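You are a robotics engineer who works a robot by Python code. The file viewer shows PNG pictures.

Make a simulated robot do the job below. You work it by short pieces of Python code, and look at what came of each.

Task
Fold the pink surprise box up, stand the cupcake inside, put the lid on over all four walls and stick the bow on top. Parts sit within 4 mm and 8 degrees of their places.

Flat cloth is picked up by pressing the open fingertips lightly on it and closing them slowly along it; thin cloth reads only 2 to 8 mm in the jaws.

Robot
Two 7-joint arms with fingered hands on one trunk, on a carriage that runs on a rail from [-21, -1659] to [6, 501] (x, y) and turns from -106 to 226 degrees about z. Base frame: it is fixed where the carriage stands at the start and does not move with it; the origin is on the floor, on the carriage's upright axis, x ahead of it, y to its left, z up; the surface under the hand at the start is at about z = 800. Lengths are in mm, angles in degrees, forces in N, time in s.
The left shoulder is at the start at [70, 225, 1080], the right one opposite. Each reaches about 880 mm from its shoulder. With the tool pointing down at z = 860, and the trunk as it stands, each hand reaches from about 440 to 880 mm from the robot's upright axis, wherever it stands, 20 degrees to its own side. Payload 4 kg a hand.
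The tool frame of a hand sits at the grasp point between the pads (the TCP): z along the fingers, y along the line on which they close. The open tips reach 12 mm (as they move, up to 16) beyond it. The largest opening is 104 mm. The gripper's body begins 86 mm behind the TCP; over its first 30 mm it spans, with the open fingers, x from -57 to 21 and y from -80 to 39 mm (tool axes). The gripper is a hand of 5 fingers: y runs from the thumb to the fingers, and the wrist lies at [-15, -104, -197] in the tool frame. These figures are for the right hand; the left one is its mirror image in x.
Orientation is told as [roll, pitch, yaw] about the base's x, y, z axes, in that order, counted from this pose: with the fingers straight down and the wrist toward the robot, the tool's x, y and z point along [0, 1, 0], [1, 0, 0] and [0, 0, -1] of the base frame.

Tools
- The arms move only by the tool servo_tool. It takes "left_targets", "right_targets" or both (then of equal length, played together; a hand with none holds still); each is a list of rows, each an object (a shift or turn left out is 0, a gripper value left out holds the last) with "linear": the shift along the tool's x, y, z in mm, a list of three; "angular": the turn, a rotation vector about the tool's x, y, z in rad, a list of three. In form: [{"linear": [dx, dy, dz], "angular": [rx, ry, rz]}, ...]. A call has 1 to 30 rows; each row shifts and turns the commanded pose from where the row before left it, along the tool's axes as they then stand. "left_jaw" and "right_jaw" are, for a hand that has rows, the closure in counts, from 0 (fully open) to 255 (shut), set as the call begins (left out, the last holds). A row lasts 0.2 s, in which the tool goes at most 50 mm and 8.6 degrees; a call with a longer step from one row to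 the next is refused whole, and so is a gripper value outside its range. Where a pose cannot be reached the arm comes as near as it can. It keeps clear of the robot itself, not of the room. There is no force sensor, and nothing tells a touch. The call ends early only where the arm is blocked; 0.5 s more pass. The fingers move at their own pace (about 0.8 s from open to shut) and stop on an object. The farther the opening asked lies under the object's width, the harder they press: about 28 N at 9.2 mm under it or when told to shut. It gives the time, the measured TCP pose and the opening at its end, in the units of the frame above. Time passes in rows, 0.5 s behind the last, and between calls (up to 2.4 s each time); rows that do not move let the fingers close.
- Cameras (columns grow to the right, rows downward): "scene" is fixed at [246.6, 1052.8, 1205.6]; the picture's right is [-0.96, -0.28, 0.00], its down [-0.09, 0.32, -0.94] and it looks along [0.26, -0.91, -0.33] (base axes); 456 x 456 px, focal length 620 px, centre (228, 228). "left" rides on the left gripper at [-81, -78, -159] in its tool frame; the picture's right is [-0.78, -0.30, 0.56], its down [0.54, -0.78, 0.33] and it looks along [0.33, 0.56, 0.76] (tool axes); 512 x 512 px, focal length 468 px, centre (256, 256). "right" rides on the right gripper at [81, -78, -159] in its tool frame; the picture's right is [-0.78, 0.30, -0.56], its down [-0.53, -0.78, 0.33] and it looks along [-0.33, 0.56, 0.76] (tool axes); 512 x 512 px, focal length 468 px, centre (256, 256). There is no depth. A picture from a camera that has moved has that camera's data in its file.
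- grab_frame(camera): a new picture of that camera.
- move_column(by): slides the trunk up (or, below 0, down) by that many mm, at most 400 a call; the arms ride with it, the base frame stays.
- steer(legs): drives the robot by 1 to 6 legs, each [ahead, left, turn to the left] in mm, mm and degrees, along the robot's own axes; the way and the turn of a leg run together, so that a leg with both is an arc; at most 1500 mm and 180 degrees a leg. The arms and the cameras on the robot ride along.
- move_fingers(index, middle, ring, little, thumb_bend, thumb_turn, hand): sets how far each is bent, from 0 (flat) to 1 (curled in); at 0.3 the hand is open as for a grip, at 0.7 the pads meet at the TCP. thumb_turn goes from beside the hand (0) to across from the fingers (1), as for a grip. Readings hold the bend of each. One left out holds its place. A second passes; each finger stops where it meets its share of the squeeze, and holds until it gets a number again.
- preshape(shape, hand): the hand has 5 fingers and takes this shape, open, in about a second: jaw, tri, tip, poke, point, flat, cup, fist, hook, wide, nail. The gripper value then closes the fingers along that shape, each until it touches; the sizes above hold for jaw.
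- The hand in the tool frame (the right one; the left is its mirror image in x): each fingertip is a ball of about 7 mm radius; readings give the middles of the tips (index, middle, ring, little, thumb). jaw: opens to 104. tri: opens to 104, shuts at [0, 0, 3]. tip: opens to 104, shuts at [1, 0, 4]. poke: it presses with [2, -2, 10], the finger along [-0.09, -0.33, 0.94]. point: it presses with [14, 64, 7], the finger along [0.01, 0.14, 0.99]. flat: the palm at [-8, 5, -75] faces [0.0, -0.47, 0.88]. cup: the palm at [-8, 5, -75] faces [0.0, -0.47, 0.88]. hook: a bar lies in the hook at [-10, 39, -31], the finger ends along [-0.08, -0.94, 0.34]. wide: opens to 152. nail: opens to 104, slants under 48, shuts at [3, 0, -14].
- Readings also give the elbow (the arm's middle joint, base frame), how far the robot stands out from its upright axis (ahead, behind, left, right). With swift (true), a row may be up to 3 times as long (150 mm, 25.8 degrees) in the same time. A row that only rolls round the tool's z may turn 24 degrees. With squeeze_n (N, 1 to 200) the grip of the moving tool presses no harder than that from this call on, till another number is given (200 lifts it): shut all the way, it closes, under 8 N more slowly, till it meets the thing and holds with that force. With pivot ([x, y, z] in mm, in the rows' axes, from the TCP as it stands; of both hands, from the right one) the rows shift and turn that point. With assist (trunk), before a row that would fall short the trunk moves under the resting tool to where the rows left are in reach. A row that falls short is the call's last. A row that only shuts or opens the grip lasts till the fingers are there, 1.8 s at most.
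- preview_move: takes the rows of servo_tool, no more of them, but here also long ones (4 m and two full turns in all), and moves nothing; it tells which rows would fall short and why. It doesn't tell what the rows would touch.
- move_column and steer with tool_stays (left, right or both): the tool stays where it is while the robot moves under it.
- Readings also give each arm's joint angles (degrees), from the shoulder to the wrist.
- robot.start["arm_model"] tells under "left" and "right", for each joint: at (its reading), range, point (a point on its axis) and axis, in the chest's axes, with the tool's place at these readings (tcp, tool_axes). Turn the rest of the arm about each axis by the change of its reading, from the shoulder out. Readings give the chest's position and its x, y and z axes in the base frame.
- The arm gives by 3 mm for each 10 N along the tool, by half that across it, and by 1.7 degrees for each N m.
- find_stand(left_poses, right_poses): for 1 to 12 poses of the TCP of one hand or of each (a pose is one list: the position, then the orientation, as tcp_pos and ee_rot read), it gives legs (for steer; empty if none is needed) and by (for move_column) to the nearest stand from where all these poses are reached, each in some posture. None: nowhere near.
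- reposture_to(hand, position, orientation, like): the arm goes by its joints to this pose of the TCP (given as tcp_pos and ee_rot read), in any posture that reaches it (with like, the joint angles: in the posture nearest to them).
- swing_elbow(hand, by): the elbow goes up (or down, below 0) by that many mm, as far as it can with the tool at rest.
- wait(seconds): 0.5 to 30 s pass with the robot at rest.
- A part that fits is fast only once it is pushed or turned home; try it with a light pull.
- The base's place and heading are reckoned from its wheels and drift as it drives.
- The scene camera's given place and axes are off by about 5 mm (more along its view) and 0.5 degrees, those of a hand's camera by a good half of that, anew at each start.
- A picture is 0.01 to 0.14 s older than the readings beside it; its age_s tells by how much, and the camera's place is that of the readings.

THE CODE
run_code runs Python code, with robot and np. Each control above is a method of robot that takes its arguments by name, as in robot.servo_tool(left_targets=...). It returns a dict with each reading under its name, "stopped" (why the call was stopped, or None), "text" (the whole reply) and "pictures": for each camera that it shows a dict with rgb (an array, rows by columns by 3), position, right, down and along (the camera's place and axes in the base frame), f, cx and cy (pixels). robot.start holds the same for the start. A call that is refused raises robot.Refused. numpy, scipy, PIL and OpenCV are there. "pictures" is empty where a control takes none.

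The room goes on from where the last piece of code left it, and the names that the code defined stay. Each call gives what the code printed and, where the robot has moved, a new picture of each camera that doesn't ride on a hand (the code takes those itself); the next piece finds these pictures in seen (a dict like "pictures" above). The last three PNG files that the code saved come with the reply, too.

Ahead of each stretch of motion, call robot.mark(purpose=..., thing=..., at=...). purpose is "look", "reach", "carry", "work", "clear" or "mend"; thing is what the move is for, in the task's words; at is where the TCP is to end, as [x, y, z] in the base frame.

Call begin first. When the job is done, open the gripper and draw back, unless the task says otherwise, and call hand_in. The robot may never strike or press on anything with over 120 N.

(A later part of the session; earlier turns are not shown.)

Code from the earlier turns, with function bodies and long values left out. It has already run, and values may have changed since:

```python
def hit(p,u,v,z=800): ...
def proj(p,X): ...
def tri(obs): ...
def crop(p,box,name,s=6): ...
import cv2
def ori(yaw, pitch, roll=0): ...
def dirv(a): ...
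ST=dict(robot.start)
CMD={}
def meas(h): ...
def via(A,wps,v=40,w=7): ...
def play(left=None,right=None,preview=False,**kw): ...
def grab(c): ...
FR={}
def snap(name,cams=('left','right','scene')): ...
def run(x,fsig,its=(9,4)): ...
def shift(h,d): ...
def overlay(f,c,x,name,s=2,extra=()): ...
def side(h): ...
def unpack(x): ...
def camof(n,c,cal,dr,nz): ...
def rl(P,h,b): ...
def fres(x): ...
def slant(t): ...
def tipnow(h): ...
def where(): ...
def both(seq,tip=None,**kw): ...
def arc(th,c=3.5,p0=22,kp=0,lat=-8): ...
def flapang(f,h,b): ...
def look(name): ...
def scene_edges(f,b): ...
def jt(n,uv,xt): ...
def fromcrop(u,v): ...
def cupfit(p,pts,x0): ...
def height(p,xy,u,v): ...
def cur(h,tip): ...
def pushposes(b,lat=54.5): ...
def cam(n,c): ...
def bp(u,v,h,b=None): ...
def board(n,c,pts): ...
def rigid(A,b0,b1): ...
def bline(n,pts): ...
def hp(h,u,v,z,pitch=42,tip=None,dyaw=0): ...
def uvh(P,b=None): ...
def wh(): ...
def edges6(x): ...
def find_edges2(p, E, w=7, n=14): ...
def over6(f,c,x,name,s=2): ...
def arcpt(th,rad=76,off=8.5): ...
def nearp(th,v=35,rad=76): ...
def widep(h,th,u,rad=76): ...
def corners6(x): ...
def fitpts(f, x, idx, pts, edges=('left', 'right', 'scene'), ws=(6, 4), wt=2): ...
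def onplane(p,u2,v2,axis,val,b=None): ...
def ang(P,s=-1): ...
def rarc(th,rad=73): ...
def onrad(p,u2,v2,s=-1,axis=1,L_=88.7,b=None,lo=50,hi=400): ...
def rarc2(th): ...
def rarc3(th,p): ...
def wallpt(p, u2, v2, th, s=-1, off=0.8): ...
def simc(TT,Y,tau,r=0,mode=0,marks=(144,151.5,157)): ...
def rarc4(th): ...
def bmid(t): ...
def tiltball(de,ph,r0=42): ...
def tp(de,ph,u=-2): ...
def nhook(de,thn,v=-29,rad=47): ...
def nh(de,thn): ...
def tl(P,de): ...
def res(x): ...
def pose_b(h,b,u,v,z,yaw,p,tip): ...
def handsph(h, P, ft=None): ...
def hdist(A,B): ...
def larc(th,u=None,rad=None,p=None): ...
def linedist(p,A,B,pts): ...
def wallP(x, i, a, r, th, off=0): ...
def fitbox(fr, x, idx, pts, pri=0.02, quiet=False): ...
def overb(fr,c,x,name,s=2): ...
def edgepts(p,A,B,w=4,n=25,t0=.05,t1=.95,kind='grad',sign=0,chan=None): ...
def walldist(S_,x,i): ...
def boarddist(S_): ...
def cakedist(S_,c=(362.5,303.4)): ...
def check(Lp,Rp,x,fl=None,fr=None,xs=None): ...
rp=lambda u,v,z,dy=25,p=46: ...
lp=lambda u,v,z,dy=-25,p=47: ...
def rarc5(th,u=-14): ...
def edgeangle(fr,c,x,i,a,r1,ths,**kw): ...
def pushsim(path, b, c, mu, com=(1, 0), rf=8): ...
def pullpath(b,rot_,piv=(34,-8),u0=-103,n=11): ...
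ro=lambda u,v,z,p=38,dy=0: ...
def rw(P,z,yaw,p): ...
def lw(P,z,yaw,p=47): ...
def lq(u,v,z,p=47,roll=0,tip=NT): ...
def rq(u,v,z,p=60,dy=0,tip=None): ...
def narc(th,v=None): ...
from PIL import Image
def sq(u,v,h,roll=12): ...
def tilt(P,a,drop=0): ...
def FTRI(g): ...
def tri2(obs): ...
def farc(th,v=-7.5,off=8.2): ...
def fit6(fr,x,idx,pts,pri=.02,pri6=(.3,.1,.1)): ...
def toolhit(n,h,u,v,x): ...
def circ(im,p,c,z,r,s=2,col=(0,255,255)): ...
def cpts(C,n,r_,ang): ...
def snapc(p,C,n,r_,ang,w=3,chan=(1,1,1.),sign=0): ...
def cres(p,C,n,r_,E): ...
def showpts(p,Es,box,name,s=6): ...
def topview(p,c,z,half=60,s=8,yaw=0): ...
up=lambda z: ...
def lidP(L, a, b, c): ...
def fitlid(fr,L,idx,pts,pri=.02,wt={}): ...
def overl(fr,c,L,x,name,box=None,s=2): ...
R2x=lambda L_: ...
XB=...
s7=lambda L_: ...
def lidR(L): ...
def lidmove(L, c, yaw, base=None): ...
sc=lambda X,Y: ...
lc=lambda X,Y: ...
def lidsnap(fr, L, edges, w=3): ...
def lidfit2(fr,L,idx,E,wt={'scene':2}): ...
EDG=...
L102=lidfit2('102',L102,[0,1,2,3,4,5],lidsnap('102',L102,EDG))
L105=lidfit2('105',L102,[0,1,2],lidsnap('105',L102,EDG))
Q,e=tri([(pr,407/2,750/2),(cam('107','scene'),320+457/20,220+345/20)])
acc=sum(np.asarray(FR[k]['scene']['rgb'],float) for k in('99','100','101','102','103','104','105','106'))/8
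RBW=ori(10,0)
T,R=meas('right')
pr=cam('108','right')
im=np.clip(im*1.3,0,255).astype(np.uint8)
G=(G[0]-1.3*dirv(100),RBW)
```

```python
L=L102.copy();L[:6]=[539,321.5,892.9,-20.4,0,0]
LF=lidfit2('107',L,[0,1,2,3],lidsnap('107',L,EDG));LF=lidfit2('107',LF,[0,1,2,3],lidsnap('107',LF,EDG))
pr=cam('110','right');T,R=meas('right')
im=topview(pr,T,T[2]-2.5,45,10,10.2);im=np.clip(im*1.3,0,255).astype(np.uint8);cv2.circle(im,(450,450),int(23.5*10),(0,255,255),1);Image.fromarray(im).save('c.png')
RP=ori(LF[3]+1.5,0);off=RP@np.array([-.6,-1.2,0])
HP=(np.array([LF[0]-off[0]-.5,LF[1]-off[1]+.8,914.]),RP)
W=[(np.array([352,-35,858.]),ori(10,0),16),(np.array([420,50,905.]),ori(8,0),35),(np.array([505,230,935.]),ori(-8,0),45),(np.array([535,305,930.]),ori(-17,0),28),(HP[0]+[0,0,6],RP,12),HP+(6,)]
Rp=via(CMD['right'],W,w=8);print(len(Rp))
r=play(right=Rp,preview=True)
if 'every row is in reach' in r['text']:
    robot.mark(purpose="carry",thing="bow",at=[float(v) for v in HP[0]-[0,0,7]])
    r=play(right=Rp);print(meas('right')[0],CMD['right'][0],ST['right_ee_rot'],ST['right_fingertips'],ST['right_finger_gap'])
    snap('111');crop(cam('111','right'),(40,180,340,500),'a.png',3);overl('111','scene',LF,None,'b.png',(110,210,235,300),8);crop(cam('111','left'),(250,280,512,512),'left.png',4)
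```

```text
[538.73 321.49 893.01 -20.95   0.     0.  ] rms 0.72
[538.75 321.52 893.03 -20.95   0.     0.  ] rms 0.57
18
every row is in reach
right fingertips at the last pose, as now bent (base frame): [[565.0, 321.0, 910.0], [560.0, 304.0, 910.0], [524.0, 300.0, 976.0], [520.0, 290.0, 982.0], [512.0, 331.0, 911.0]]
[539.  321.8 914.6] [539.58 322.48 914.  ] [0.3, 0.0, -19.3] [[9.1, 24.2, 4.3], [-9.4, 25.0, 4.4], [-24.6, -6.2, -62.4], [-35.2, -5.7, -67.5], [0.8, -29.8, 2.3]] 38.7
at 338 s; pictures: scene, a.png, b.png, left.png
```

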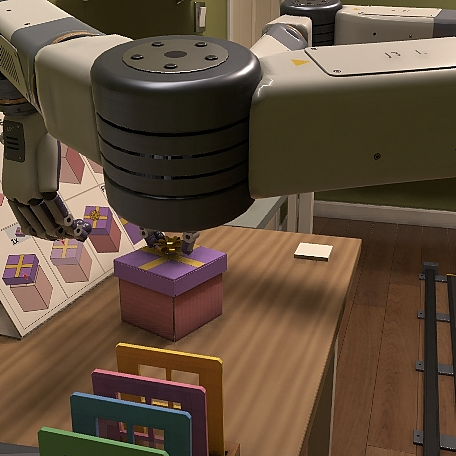

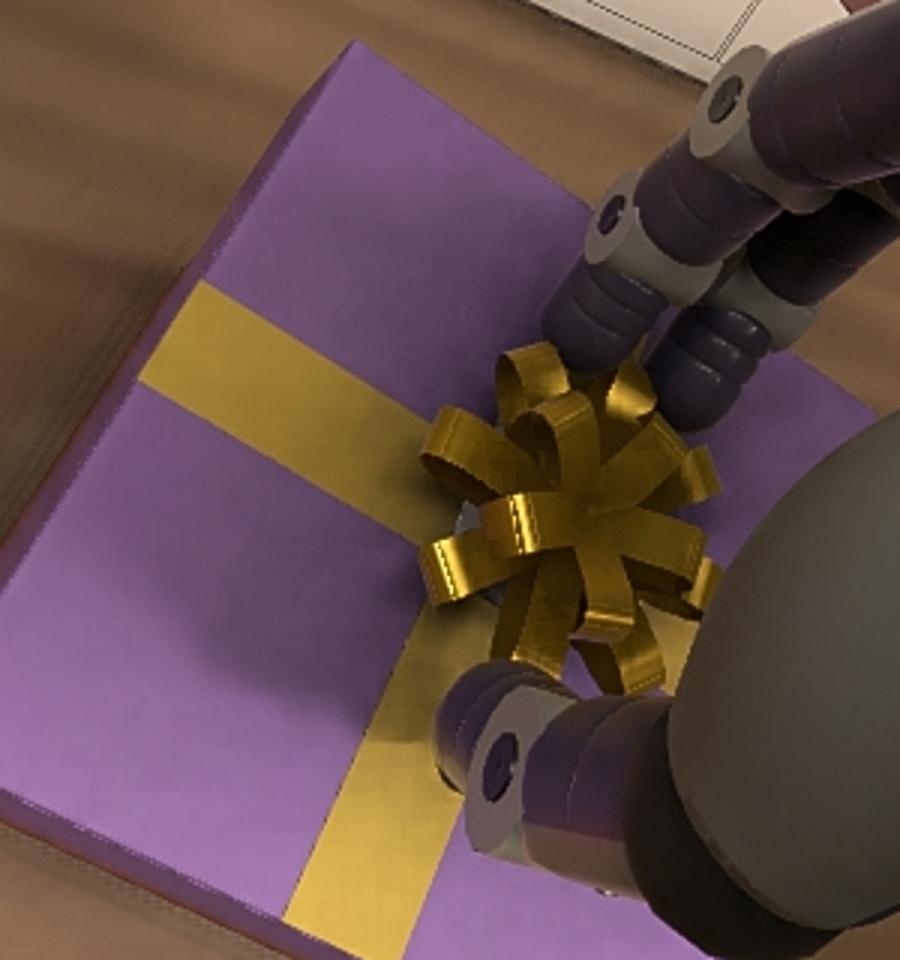

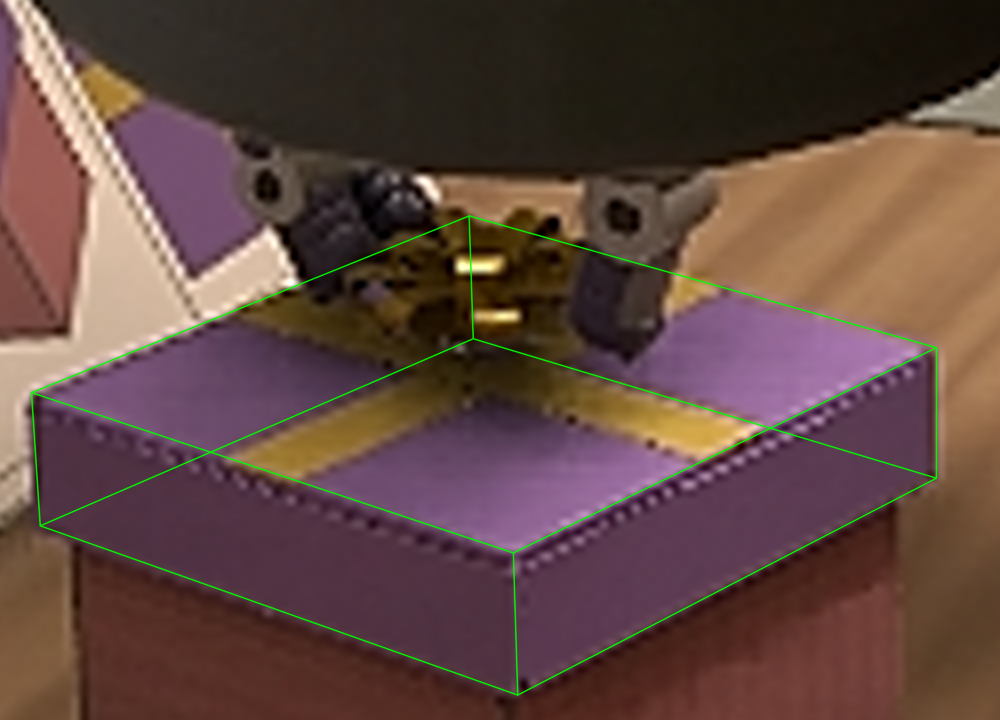

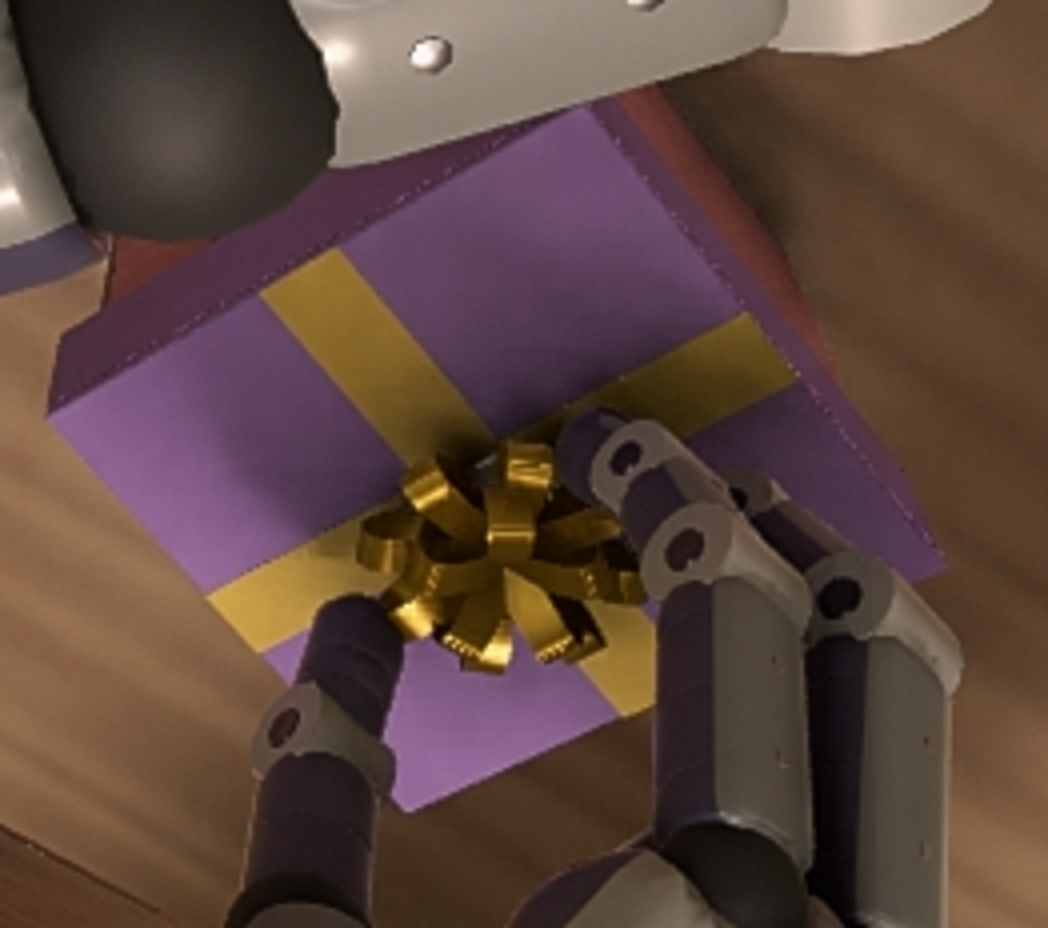

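```python
pr,pl=cam('111','right'),cam('111','left')
Q,e=tri([(pr,40+596/3,180+513/3),(pl,250+503/4,280+568/4)]);print('bow centre point',Q,e,'lid',LF[:4])
Lr=fitlid('111',LF,[0,1,3],[('right',a,b,h,40+u/3,180+v/3) for a,b,h,u,v in[(1,1,0,357,40),(.5,1,0,201,279),(-.5,1,0,137,379),(-1,.5,0,282,920)]])
for p,c,nm in((pr,Lr,'a.png'),(pl,LF,'b.png')):
    im=topview(p,c,911.5,40,11,LF[3]);im=np.clip(im*1.4,0,255).astype(np.uint8);cv2.circle(im,(440,440),int(23.5*11),(0,255,255),1);cv2.line(im,(0,440),(880,440),(0,255,255),1);cv2.line(im,(440,0),(440,880),(0,255,255),1);Image.fromarray(im).save(nm)
```

```text
bow centre point [538.78 320.05 911.16] [array([-0.8, -0.1]), array([0.4, 0.4])] lid [538.75 321.52 893.03 -20.95]
[538.22 322.59 893.03 -21.1    0.     0.    54.62  24.54   8.1 ] [-0.4  0.   0.4  0.6  0.3  0.8 -0.6 -1.1]
at 338 s; pictures: a.png, b.png
```

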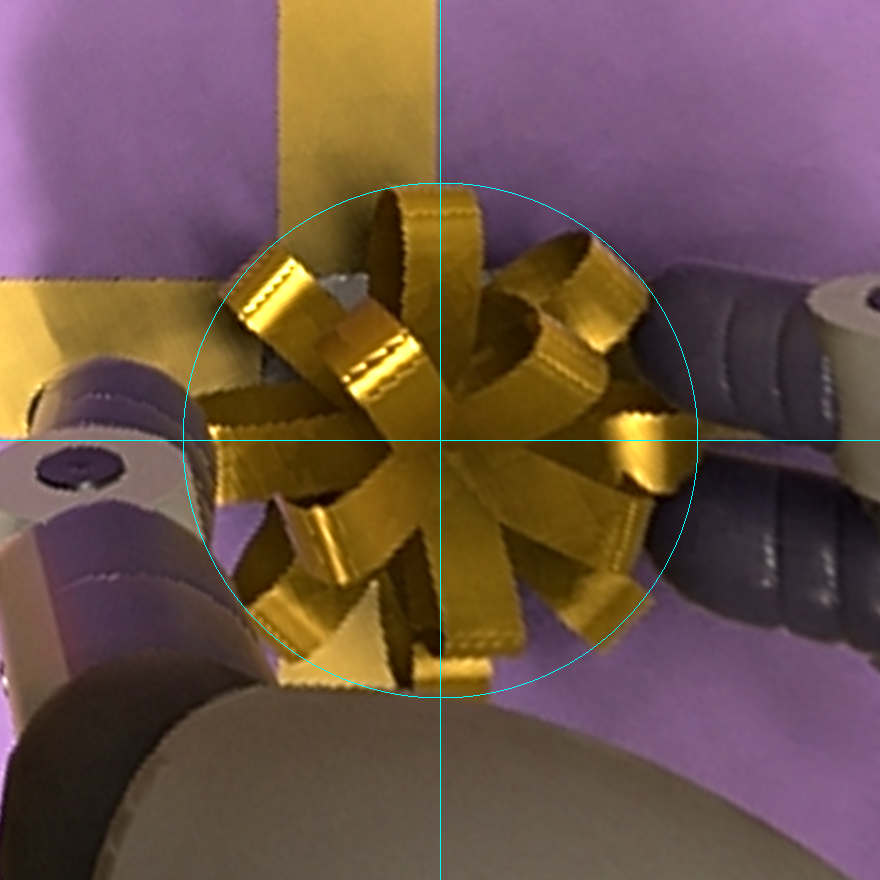

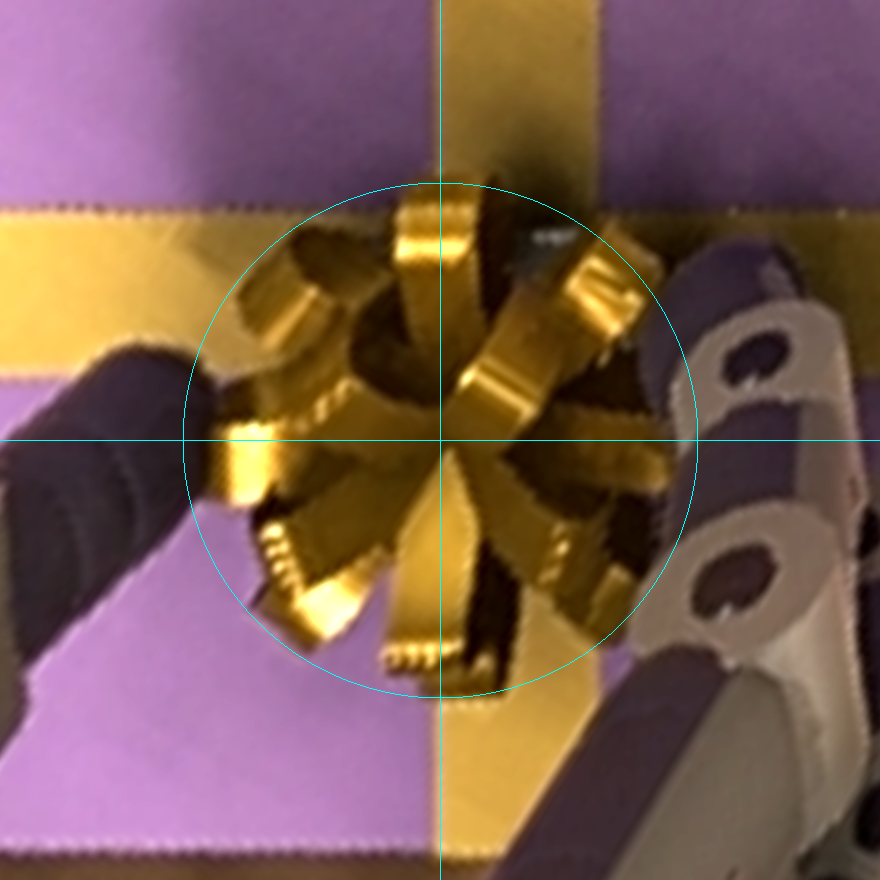

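```python
A=CMD['right'];A=(A[0]+[-.4,1.1,0],A[1])
robot.mark(purpose="work",thing="bow (press it on)",at=[float(v) for v in A[0]-[0,0,11.5]])
r=play(right=[(A[0]-[0,0,z],A[1]) for z in(1.5,4,6,8,10,11.5,11.5,11.5,11.5,11.5)],right_jaw=255,squeeze_n=12);print(meas('right')[0],CMD['right'][0],ST['right_ee_rot'],ST['right_fingertips'],ST['right_finger_gap'])
snap('112');crop(cam('112','right'),(40,180,340,500),'a.png',3);overl('112','scene',LF,None,'b.png',(110,210,235,300),8);crop(cam('112','left'),(250,280,512,512),'left.png',4)
```

```text
[540.7 323.5 905.6] [539.18 323.58 902.5 ] [0.4, -0.1, -19.4] [[9.1, 24.2, 4.3], [-8.4, 24.4, 3.4], [-25.2, -3.8, -65.4], [-36.6, -5.6, -70.4], [-0.3, -27.9, 3.3]] 36.0
at 341 s; pictures: scene, a.png, b.png, left.png
```

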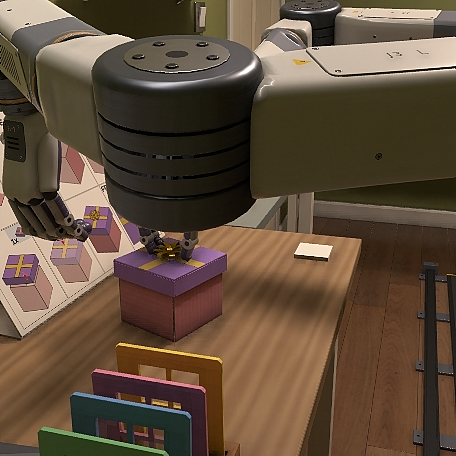

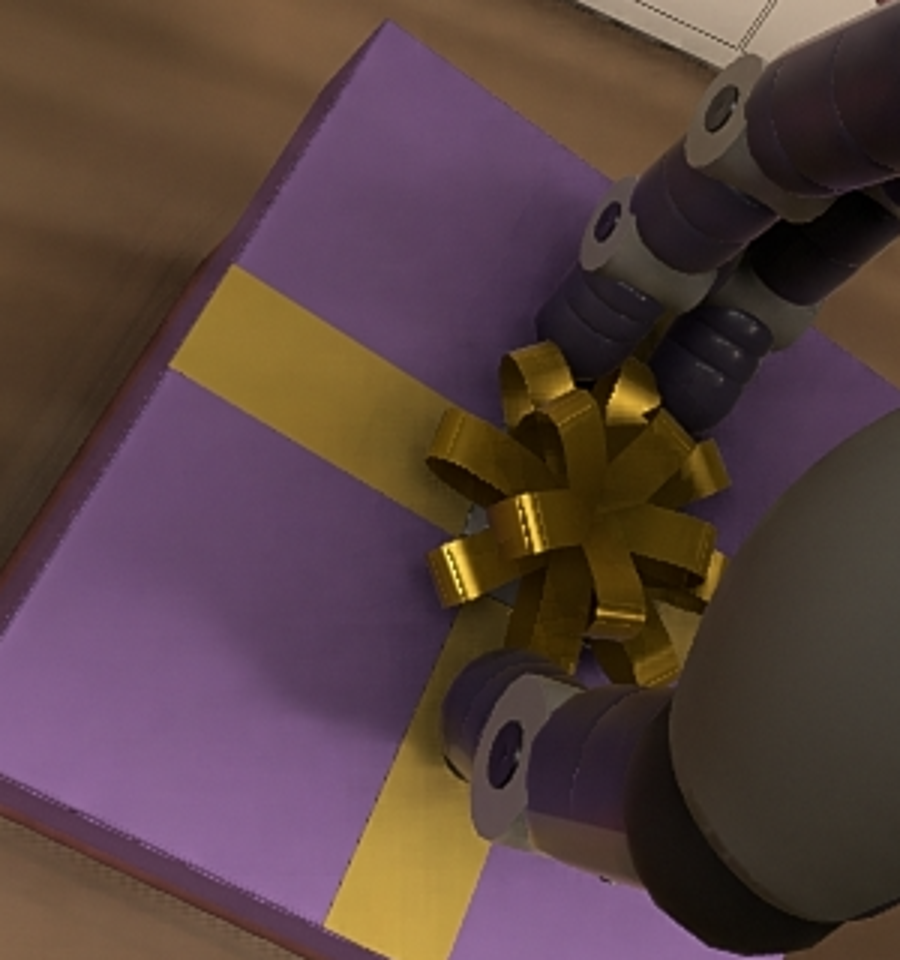

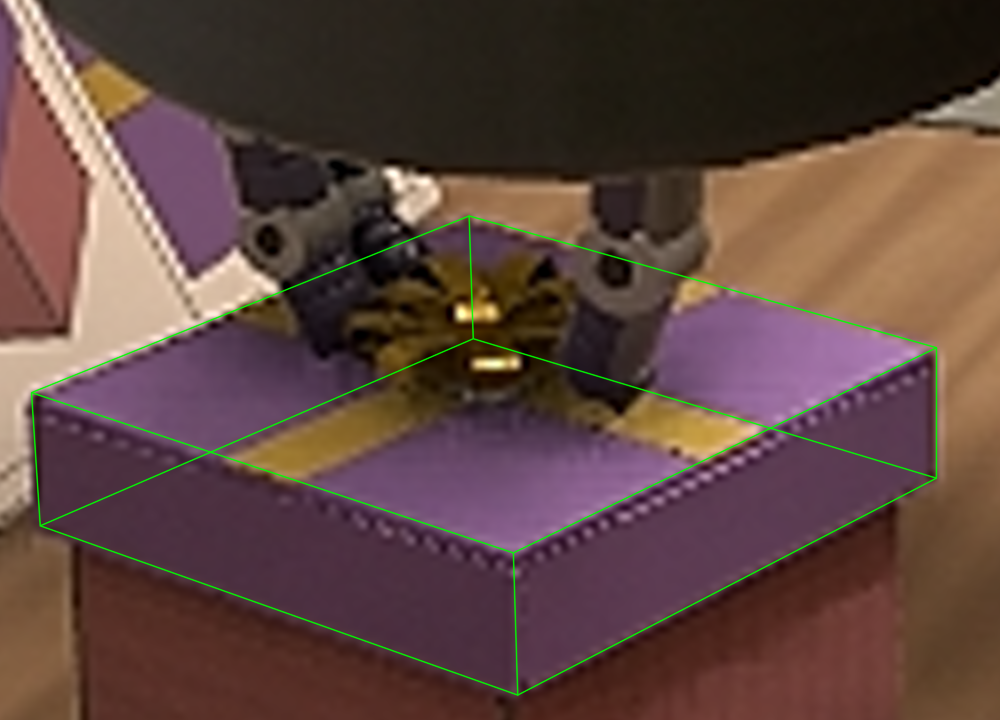

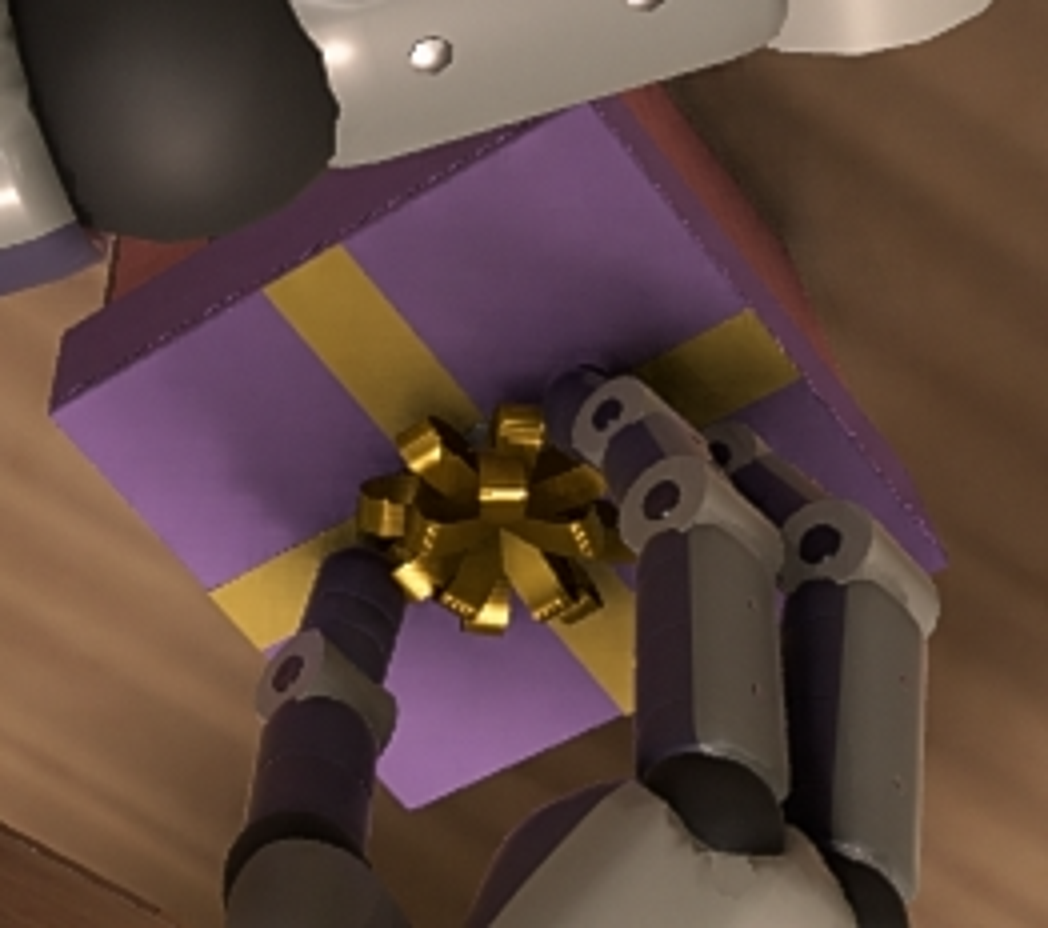

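```python
A=CMD['right']
robot.mark(purpose="work",thing="bow (light pull to check that it sticks)",at=[float(v) for v in A[0]+[0,0,7]])
r=play(right=[(A[0]+[0,0,z],A[1]) for z in(2.5,5,7)]);print(meas('right')[0],CMD['right'][0],ST['right_ee_rot'],ST['right_fingertips'],ST['right_finger_gap'])
snap('113');crop(cam('113','right'),(40,180,340,500),'a.png',3);overl('113','scene',LF,XB,'b.png',(100,210,240,345),7);crop(cam('113','left'),(250,280,512,512),'left.png',4)
```

```text
[539.5 322.2 909.5] [539.18 323.58 909.5 ] [0.3, -0.1, -19.3] [[9.1, 24.2, 4.3], [-8.1, 25.1, 4.1], [-25.2, -3.8, -65.4], [-36.6, -5.6, -70.4], [0.4, -27.5, 3.4]] 35.1
at 342 s; pictures: scene, a.png, b.png, left.png
```

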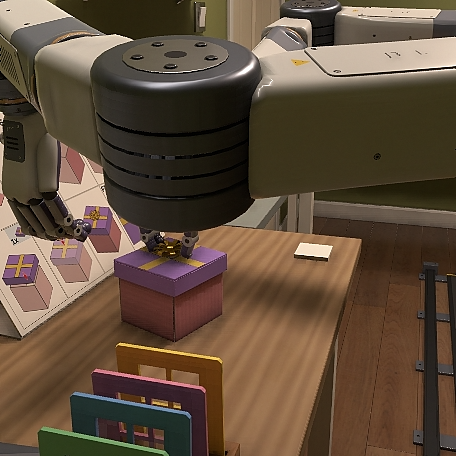

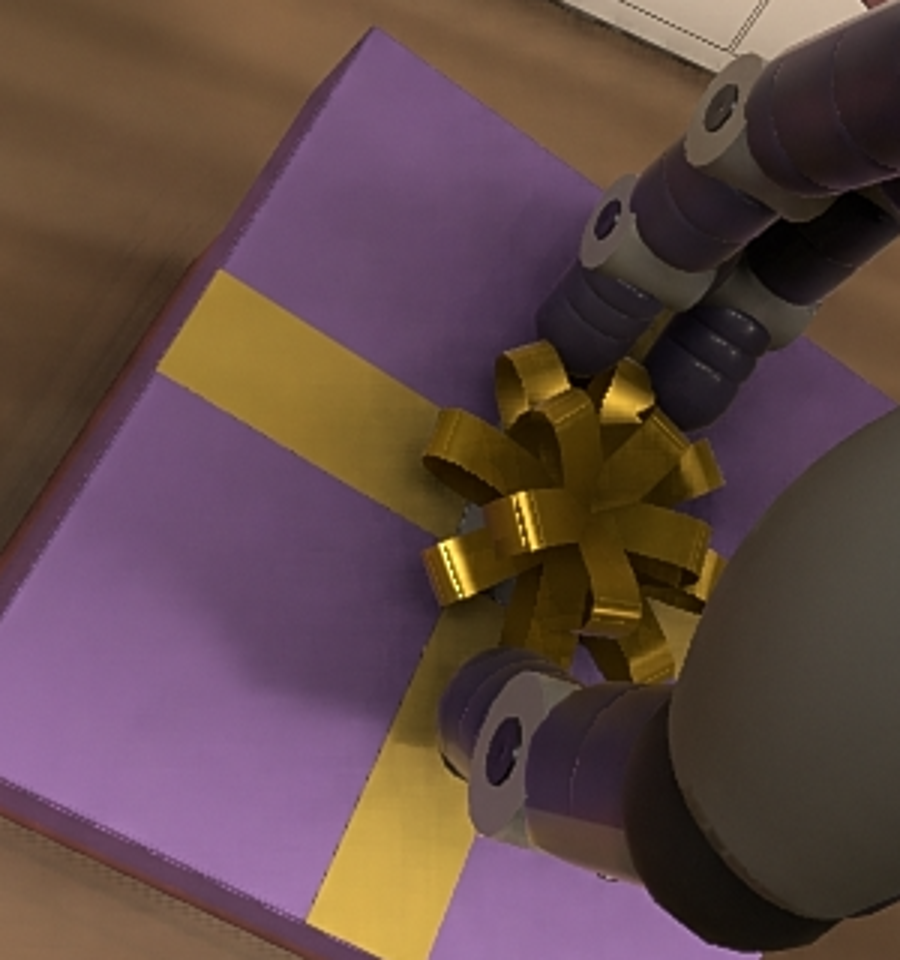

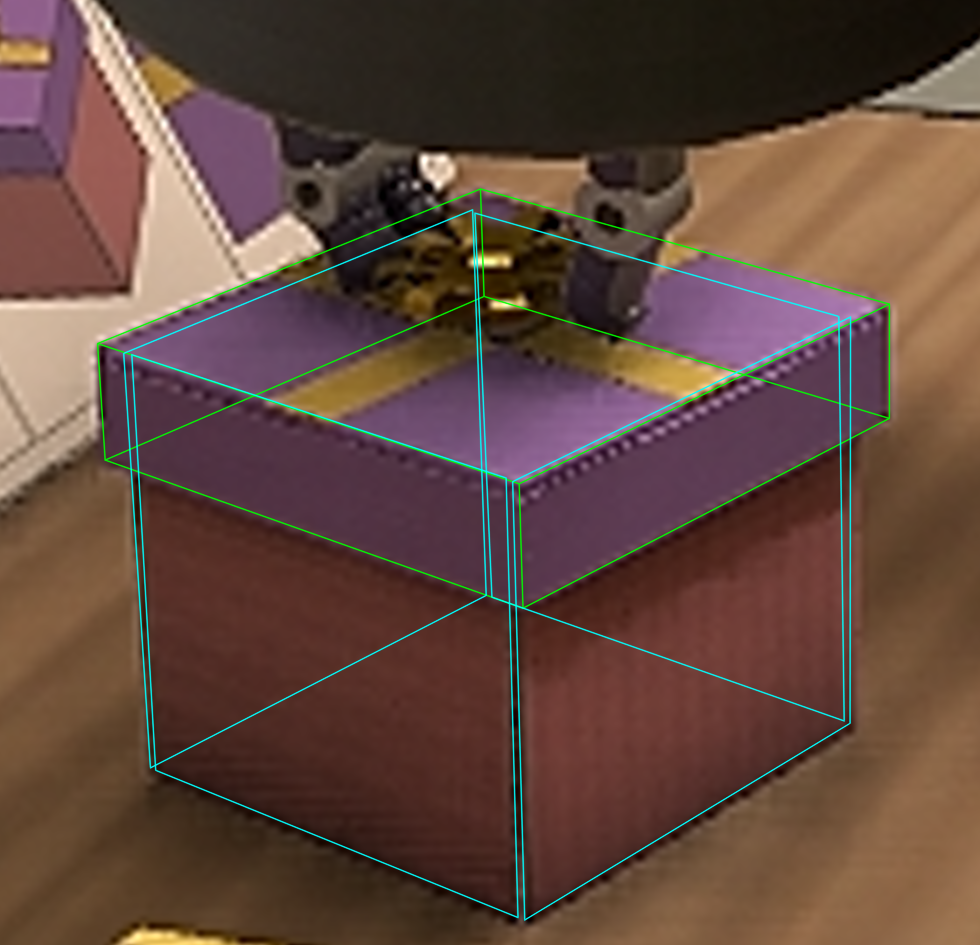

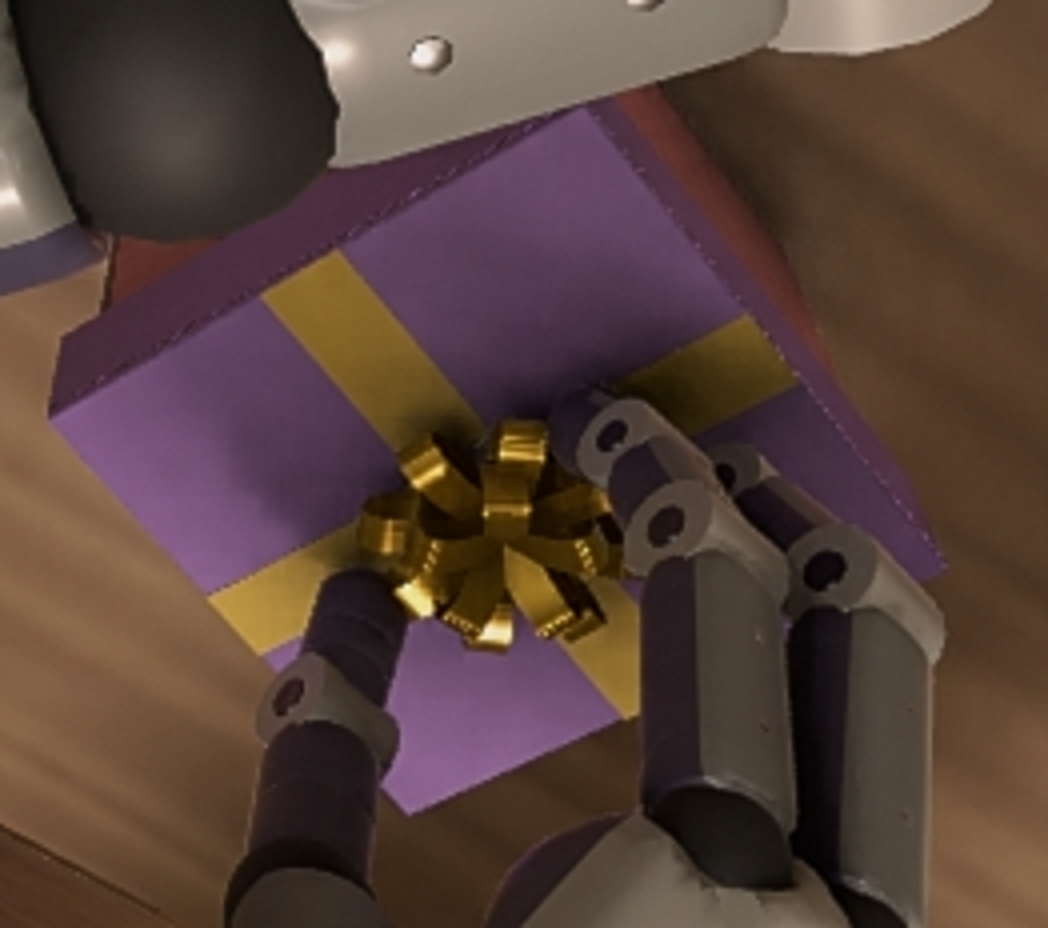

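```python
A=CMD['right'];atz=lambda z,dx=0,dy=0:(np.array([A[0][0]+dx,A[0][1]+dy,z]),A[1])
robot.mark(purpose="work",thing="bow (press it on)",at=[float(v) for v in atz(899)[0]])
r=play(right=[atz(z,-.3,.2) for z in(913,917,917,913,909,906,903.5,901,899)+(899,)*10],right_jaw=255,squeeze_n=24);print(meas('right')[0],CMD['right'][0],ST['right_ee_rot'],ST['right_fingertips'],ST['right_finger_gap'])
snap('114');crop(cam('114','right'),(40,180,340,500),'a.png',3);overl('114','scene',LF,None,'b.png',(110,210,235,300),8);crop(cam('114','left'),(250,280,512,512),'left.png',4)
```

```text
[538.3 322.2 905.1] [538.88 323.78 899.  ] [0.4, -0.2, -19.6] [[9.9, 22.6, 3.2], [-8.7, 24.0, 2.0], [-25.2, -3.8, -65.4], [-36.6, -5.6, -70.4], [-0.4, -27.1, 2.8]] 32.7
at 346 s; pictures: scene, a.png, b.png, left.png
```

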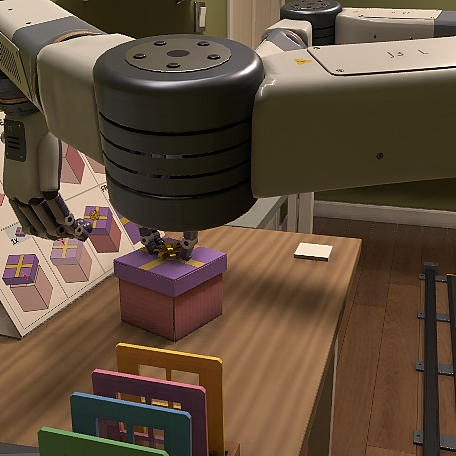

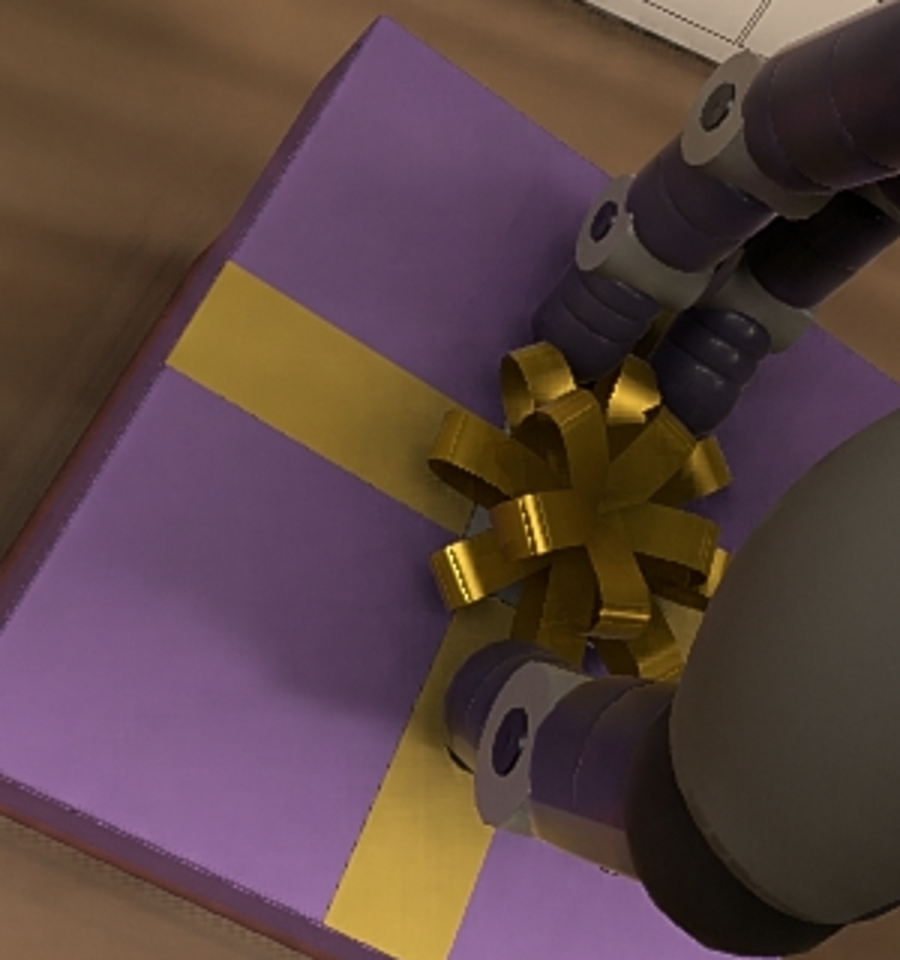

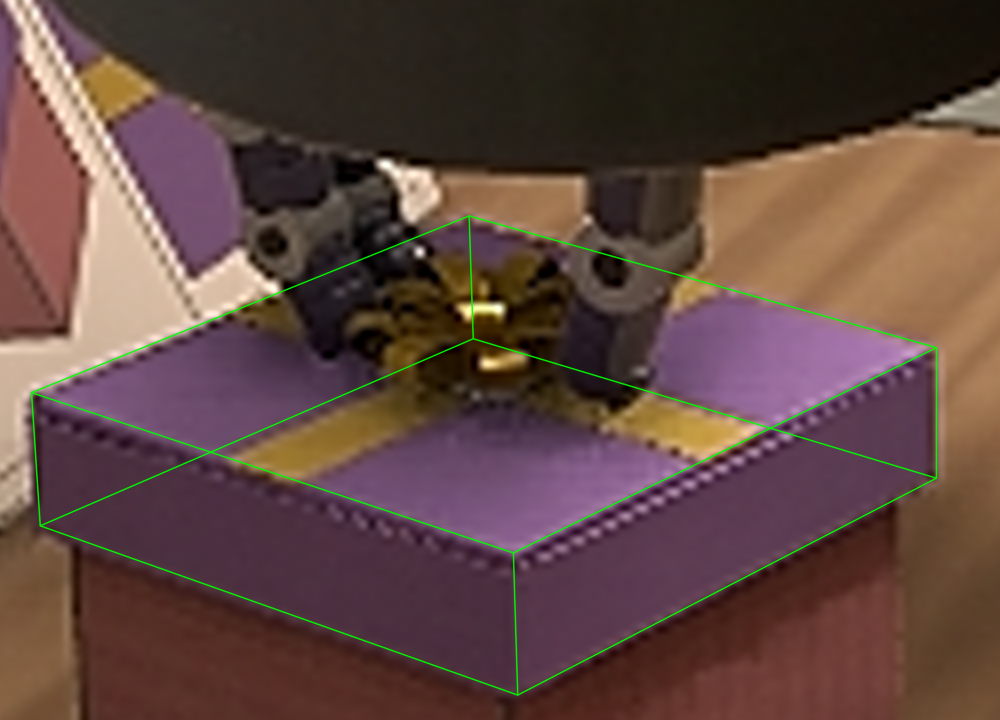

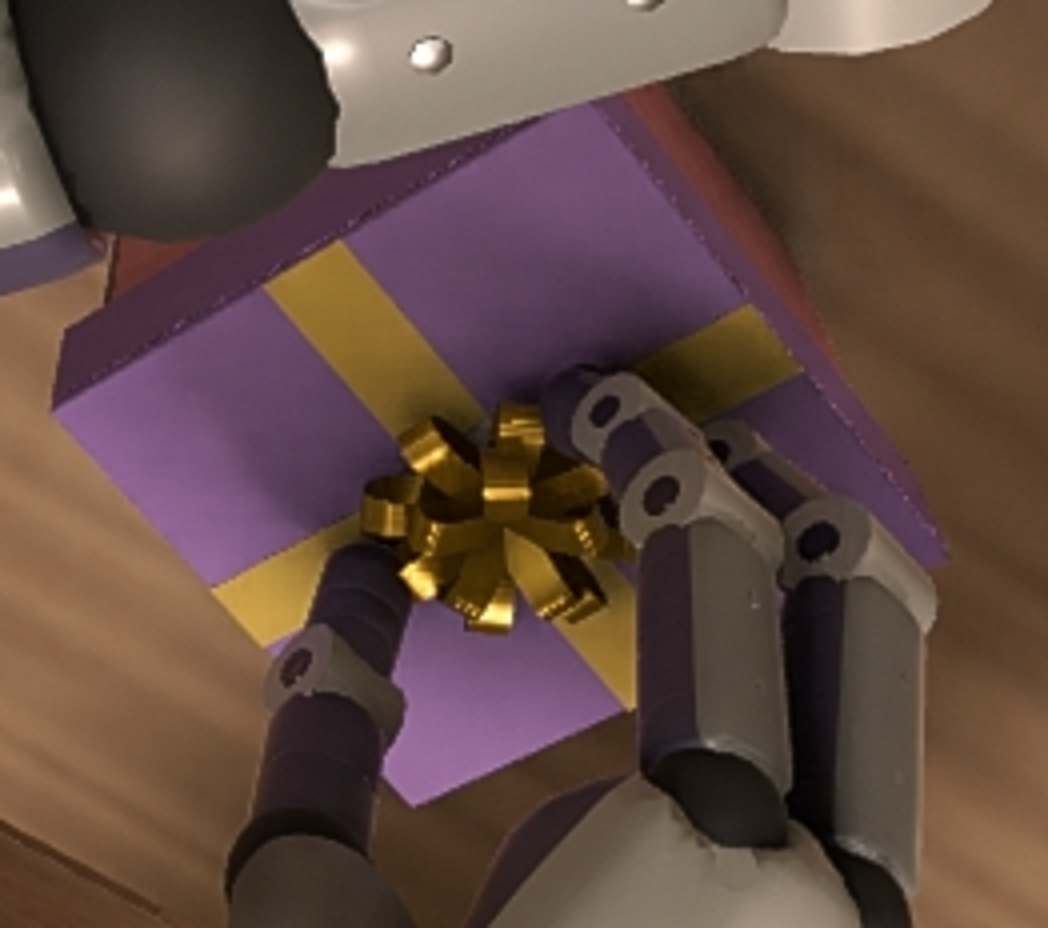

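```python
pr,pl=cam('114','right'),cam('114','left')
Lr=fitlid('114',LF,[0,1,3],[('right',a,b,h,40+u/3,180+v/3) for a,b,h,u,v in[(1,1,0,382,15),(.5,1,0,229,260),(-.5,1,0,166,361),(-1,.5,0,325,921)]])
Ll=fitlid('114',LF,[0,1,3],[('left',a,b,h,250+u/4,280+v/4) for a,b,h,u,v in[(-1,1,0,53,409),(.5,1,0,343,240),(-.5,1,0,266,287),(-1,.5,0,213,589),(-1,-.5,0,263,646),(-1,-1,0,415,806),(1,-1,0,951,559),(1,.5,0,753,305),(1,-.5,0,803,371)]])
for z in(903,904,905): print(z,hit(pr,40+604/3,180+511/3,z)[:2]-Lr[:2],hit(pl,250+502/4,280+530/4,z)[:2]-Ll[:2])
robot.mark(purpose="work",thing="bow (light pull to check that it sticks)",at=[float(v) for v in atz(910)[0]])
r=play(right=[atz(z,-.3,.2) for z in(902,905,907.5,910)]);print(meas('right')[0],CMD['right'][0],ST['right_ee_rot'],ST['right_fingertips'],ST['right_finger_gap'])
snap('115');crop(cam('115','right'),(40,180,340,500),'a.png',3);overl('115','scene',LF,XB,'b.png',(100,210,240,345),7);crop(cam('115','left'),(250,280,512,512),'left.png',4)
```

```text
[539.21 321.65 893.03 -20.85   0.     0.    54.62  24.54   8.1 ] [ 0.1 -0.9  0.4  0.1  0.   1.2 -0.5 -0.5]
[539.14 322.59 893.03 -20.94   0.     0.    54.62  24.54   8.1 ] [-0.6  0.8  0.4 -0.3 -0.3 -0.3 -0.4 -0.3  0.5  0.1 -0.5  0.5  0.5  0.5
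 -0.3 -0.7  0.6  0.1]
903 [ 0.28 -2.38] [-0.6  -1.09]
904 [ 0.   -1.76] [ 0.05 -0.51]
905 [-0.28 -1.14] [0.7  0.07]
[538.3 322.8 910.2] [538.88 323.78 910.  ] [0.2, 0.1, -19.3] [[9.4, 22.8, 4.5], [-9.7, 23.7, 4.8], [-25.7, -4.2, -66.1], [-36.6, -5.6, -70.4], [0.4, -28.5, 2.7]] 31.7
at 347 s; pictures: scene, a.png, b.png, left.png
```

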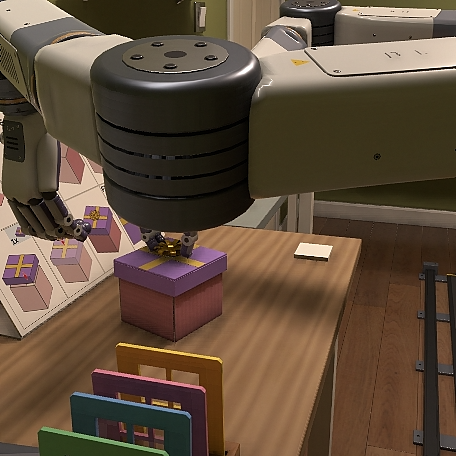

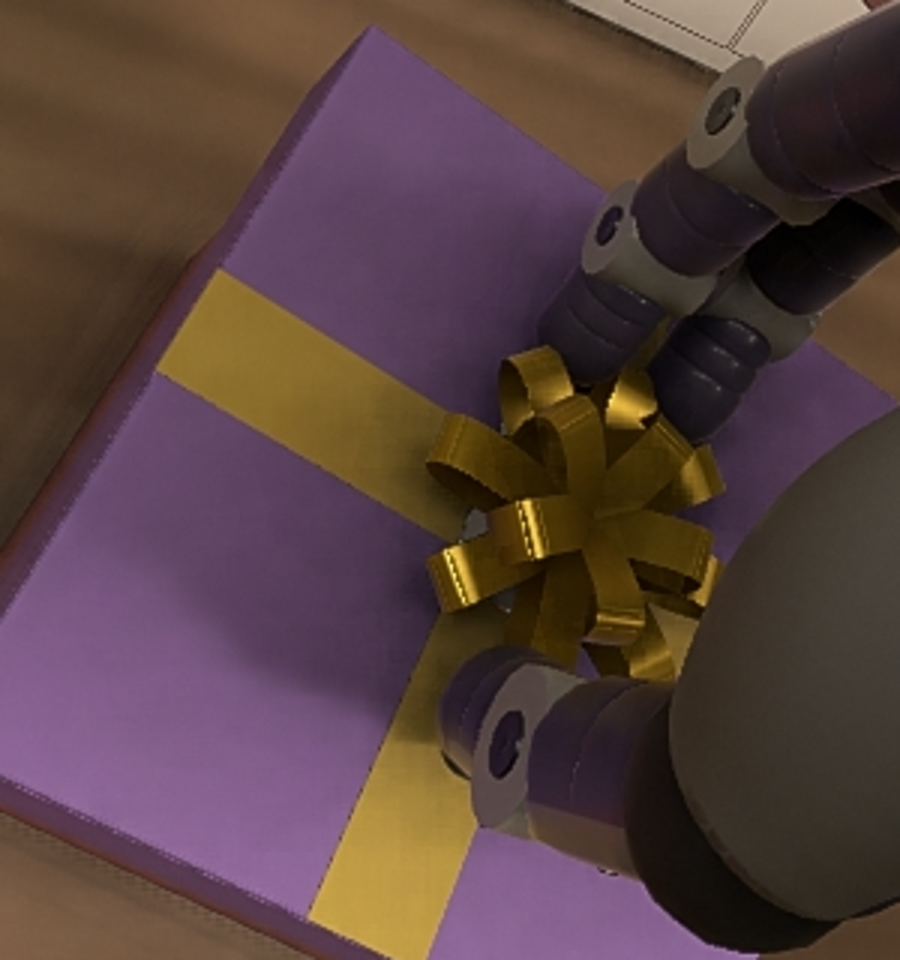

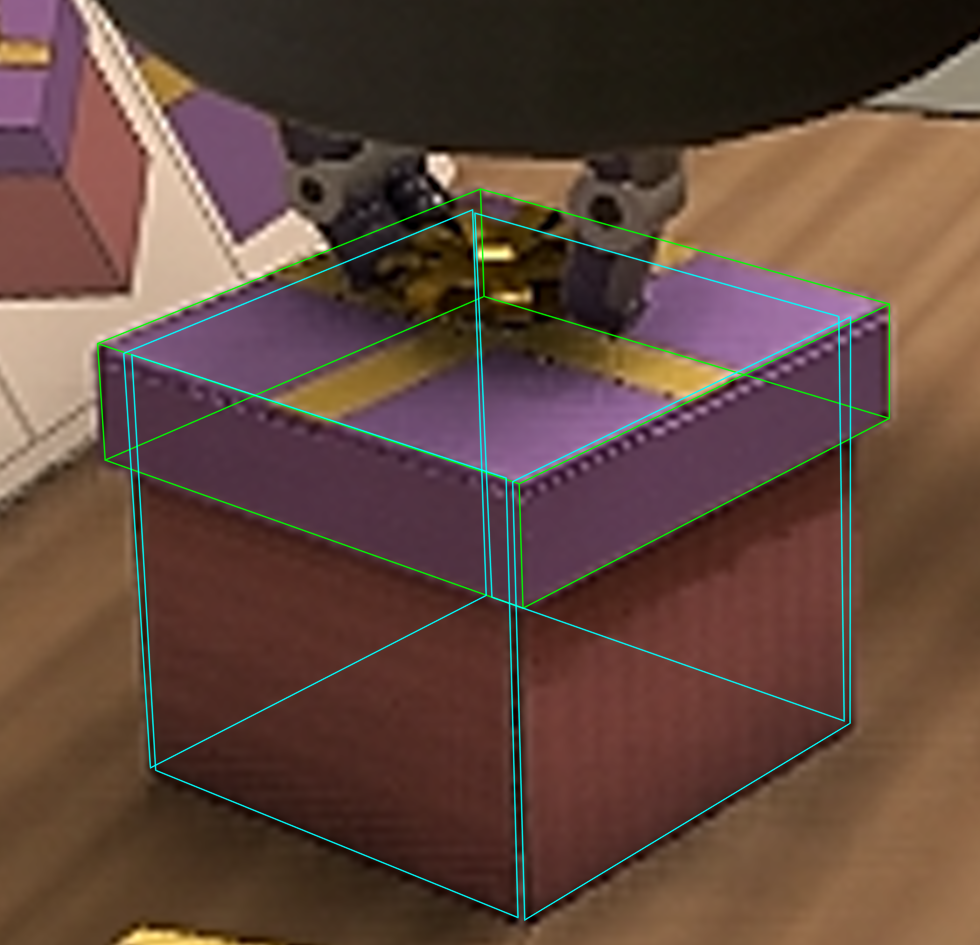

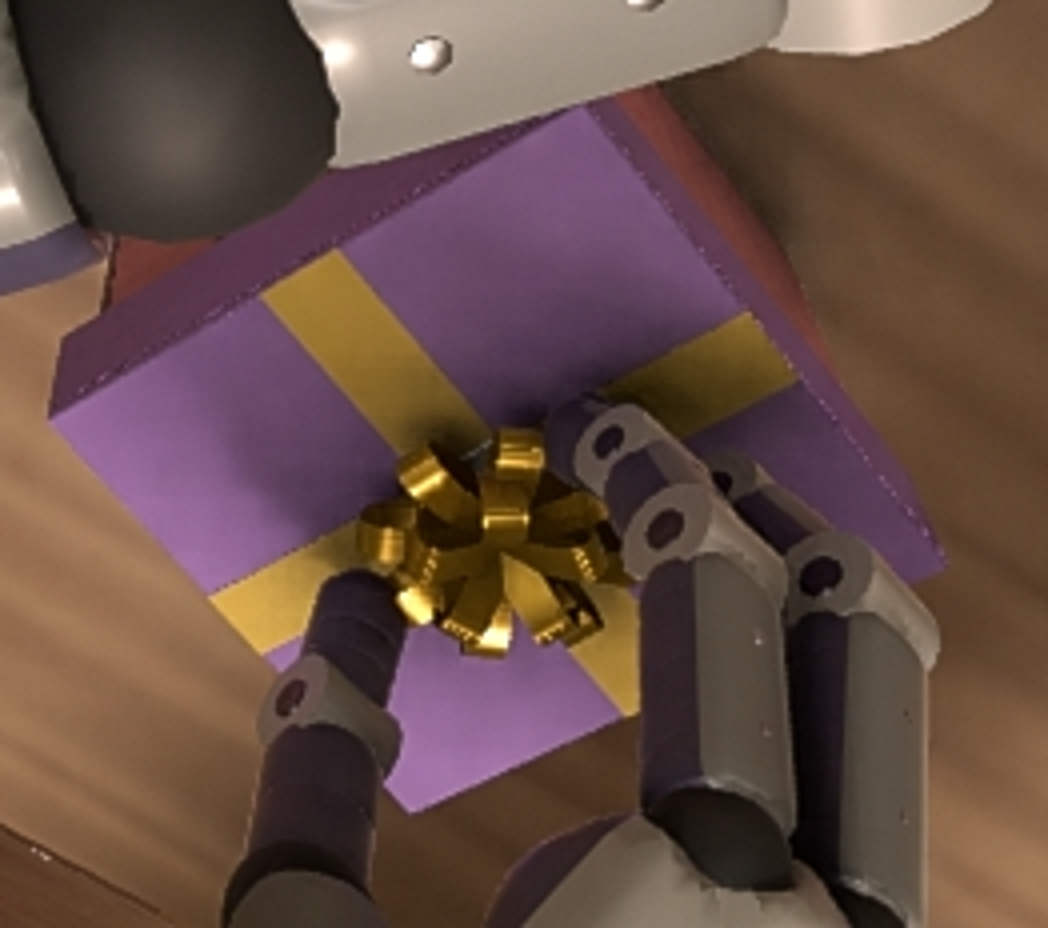

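```python
n_=np.array([-np.cos(np.radians(30))*.996,np.cos(np.radians(30))*.085,np.sin(np.radians(30))]);e1=np.array([-.085,-.996,0]);e2=np.cross(n_,e1);e2*=np.sign(e2[2])
O=np.array([707,447,800.])
best=[]
for k,d in FR.items():
    for c in('left','right','scene'):
        if c not in d: continue
        p=cam(k,c);cnt=0
        for a in(20,80,140,200,260,320,380):
            X=O+e1*a+e2*290
            if (X-p['position'])@p['along']>50:
                u,v=proj(p,X);cnt+=(0<u<p['rgb'].shape[1] and 0<v<p['rgb'].shape[0])*(2 if a<200 else 1)
        if cnt: best.append((cnt,k,c))
best.sort(reverse=True);print([b for b in best if b[2]!='scene'][:12],best[:3])
crop(cam('0','scene'),(0,80,200,345),'a.png',4)
b=[b for b in best if b[2]!='scene']
if b: Image.fromarray(cam(b[0][1],b[0][2])['rgb']).resize((1024,1024),Image.LANCZOS).save('b.png')
crop(cam('99','right'),(220,80,360,220),'c.png',7)
```

```text
[(np.int64(1), '0', 'right')] [(np.int64(4), '99', 'scene'), (np.int64(4), '98', 'scene'), (np.int64(4), '97', 'scene')]
at 347 s; pictures: a.png, b.png, c.png
```

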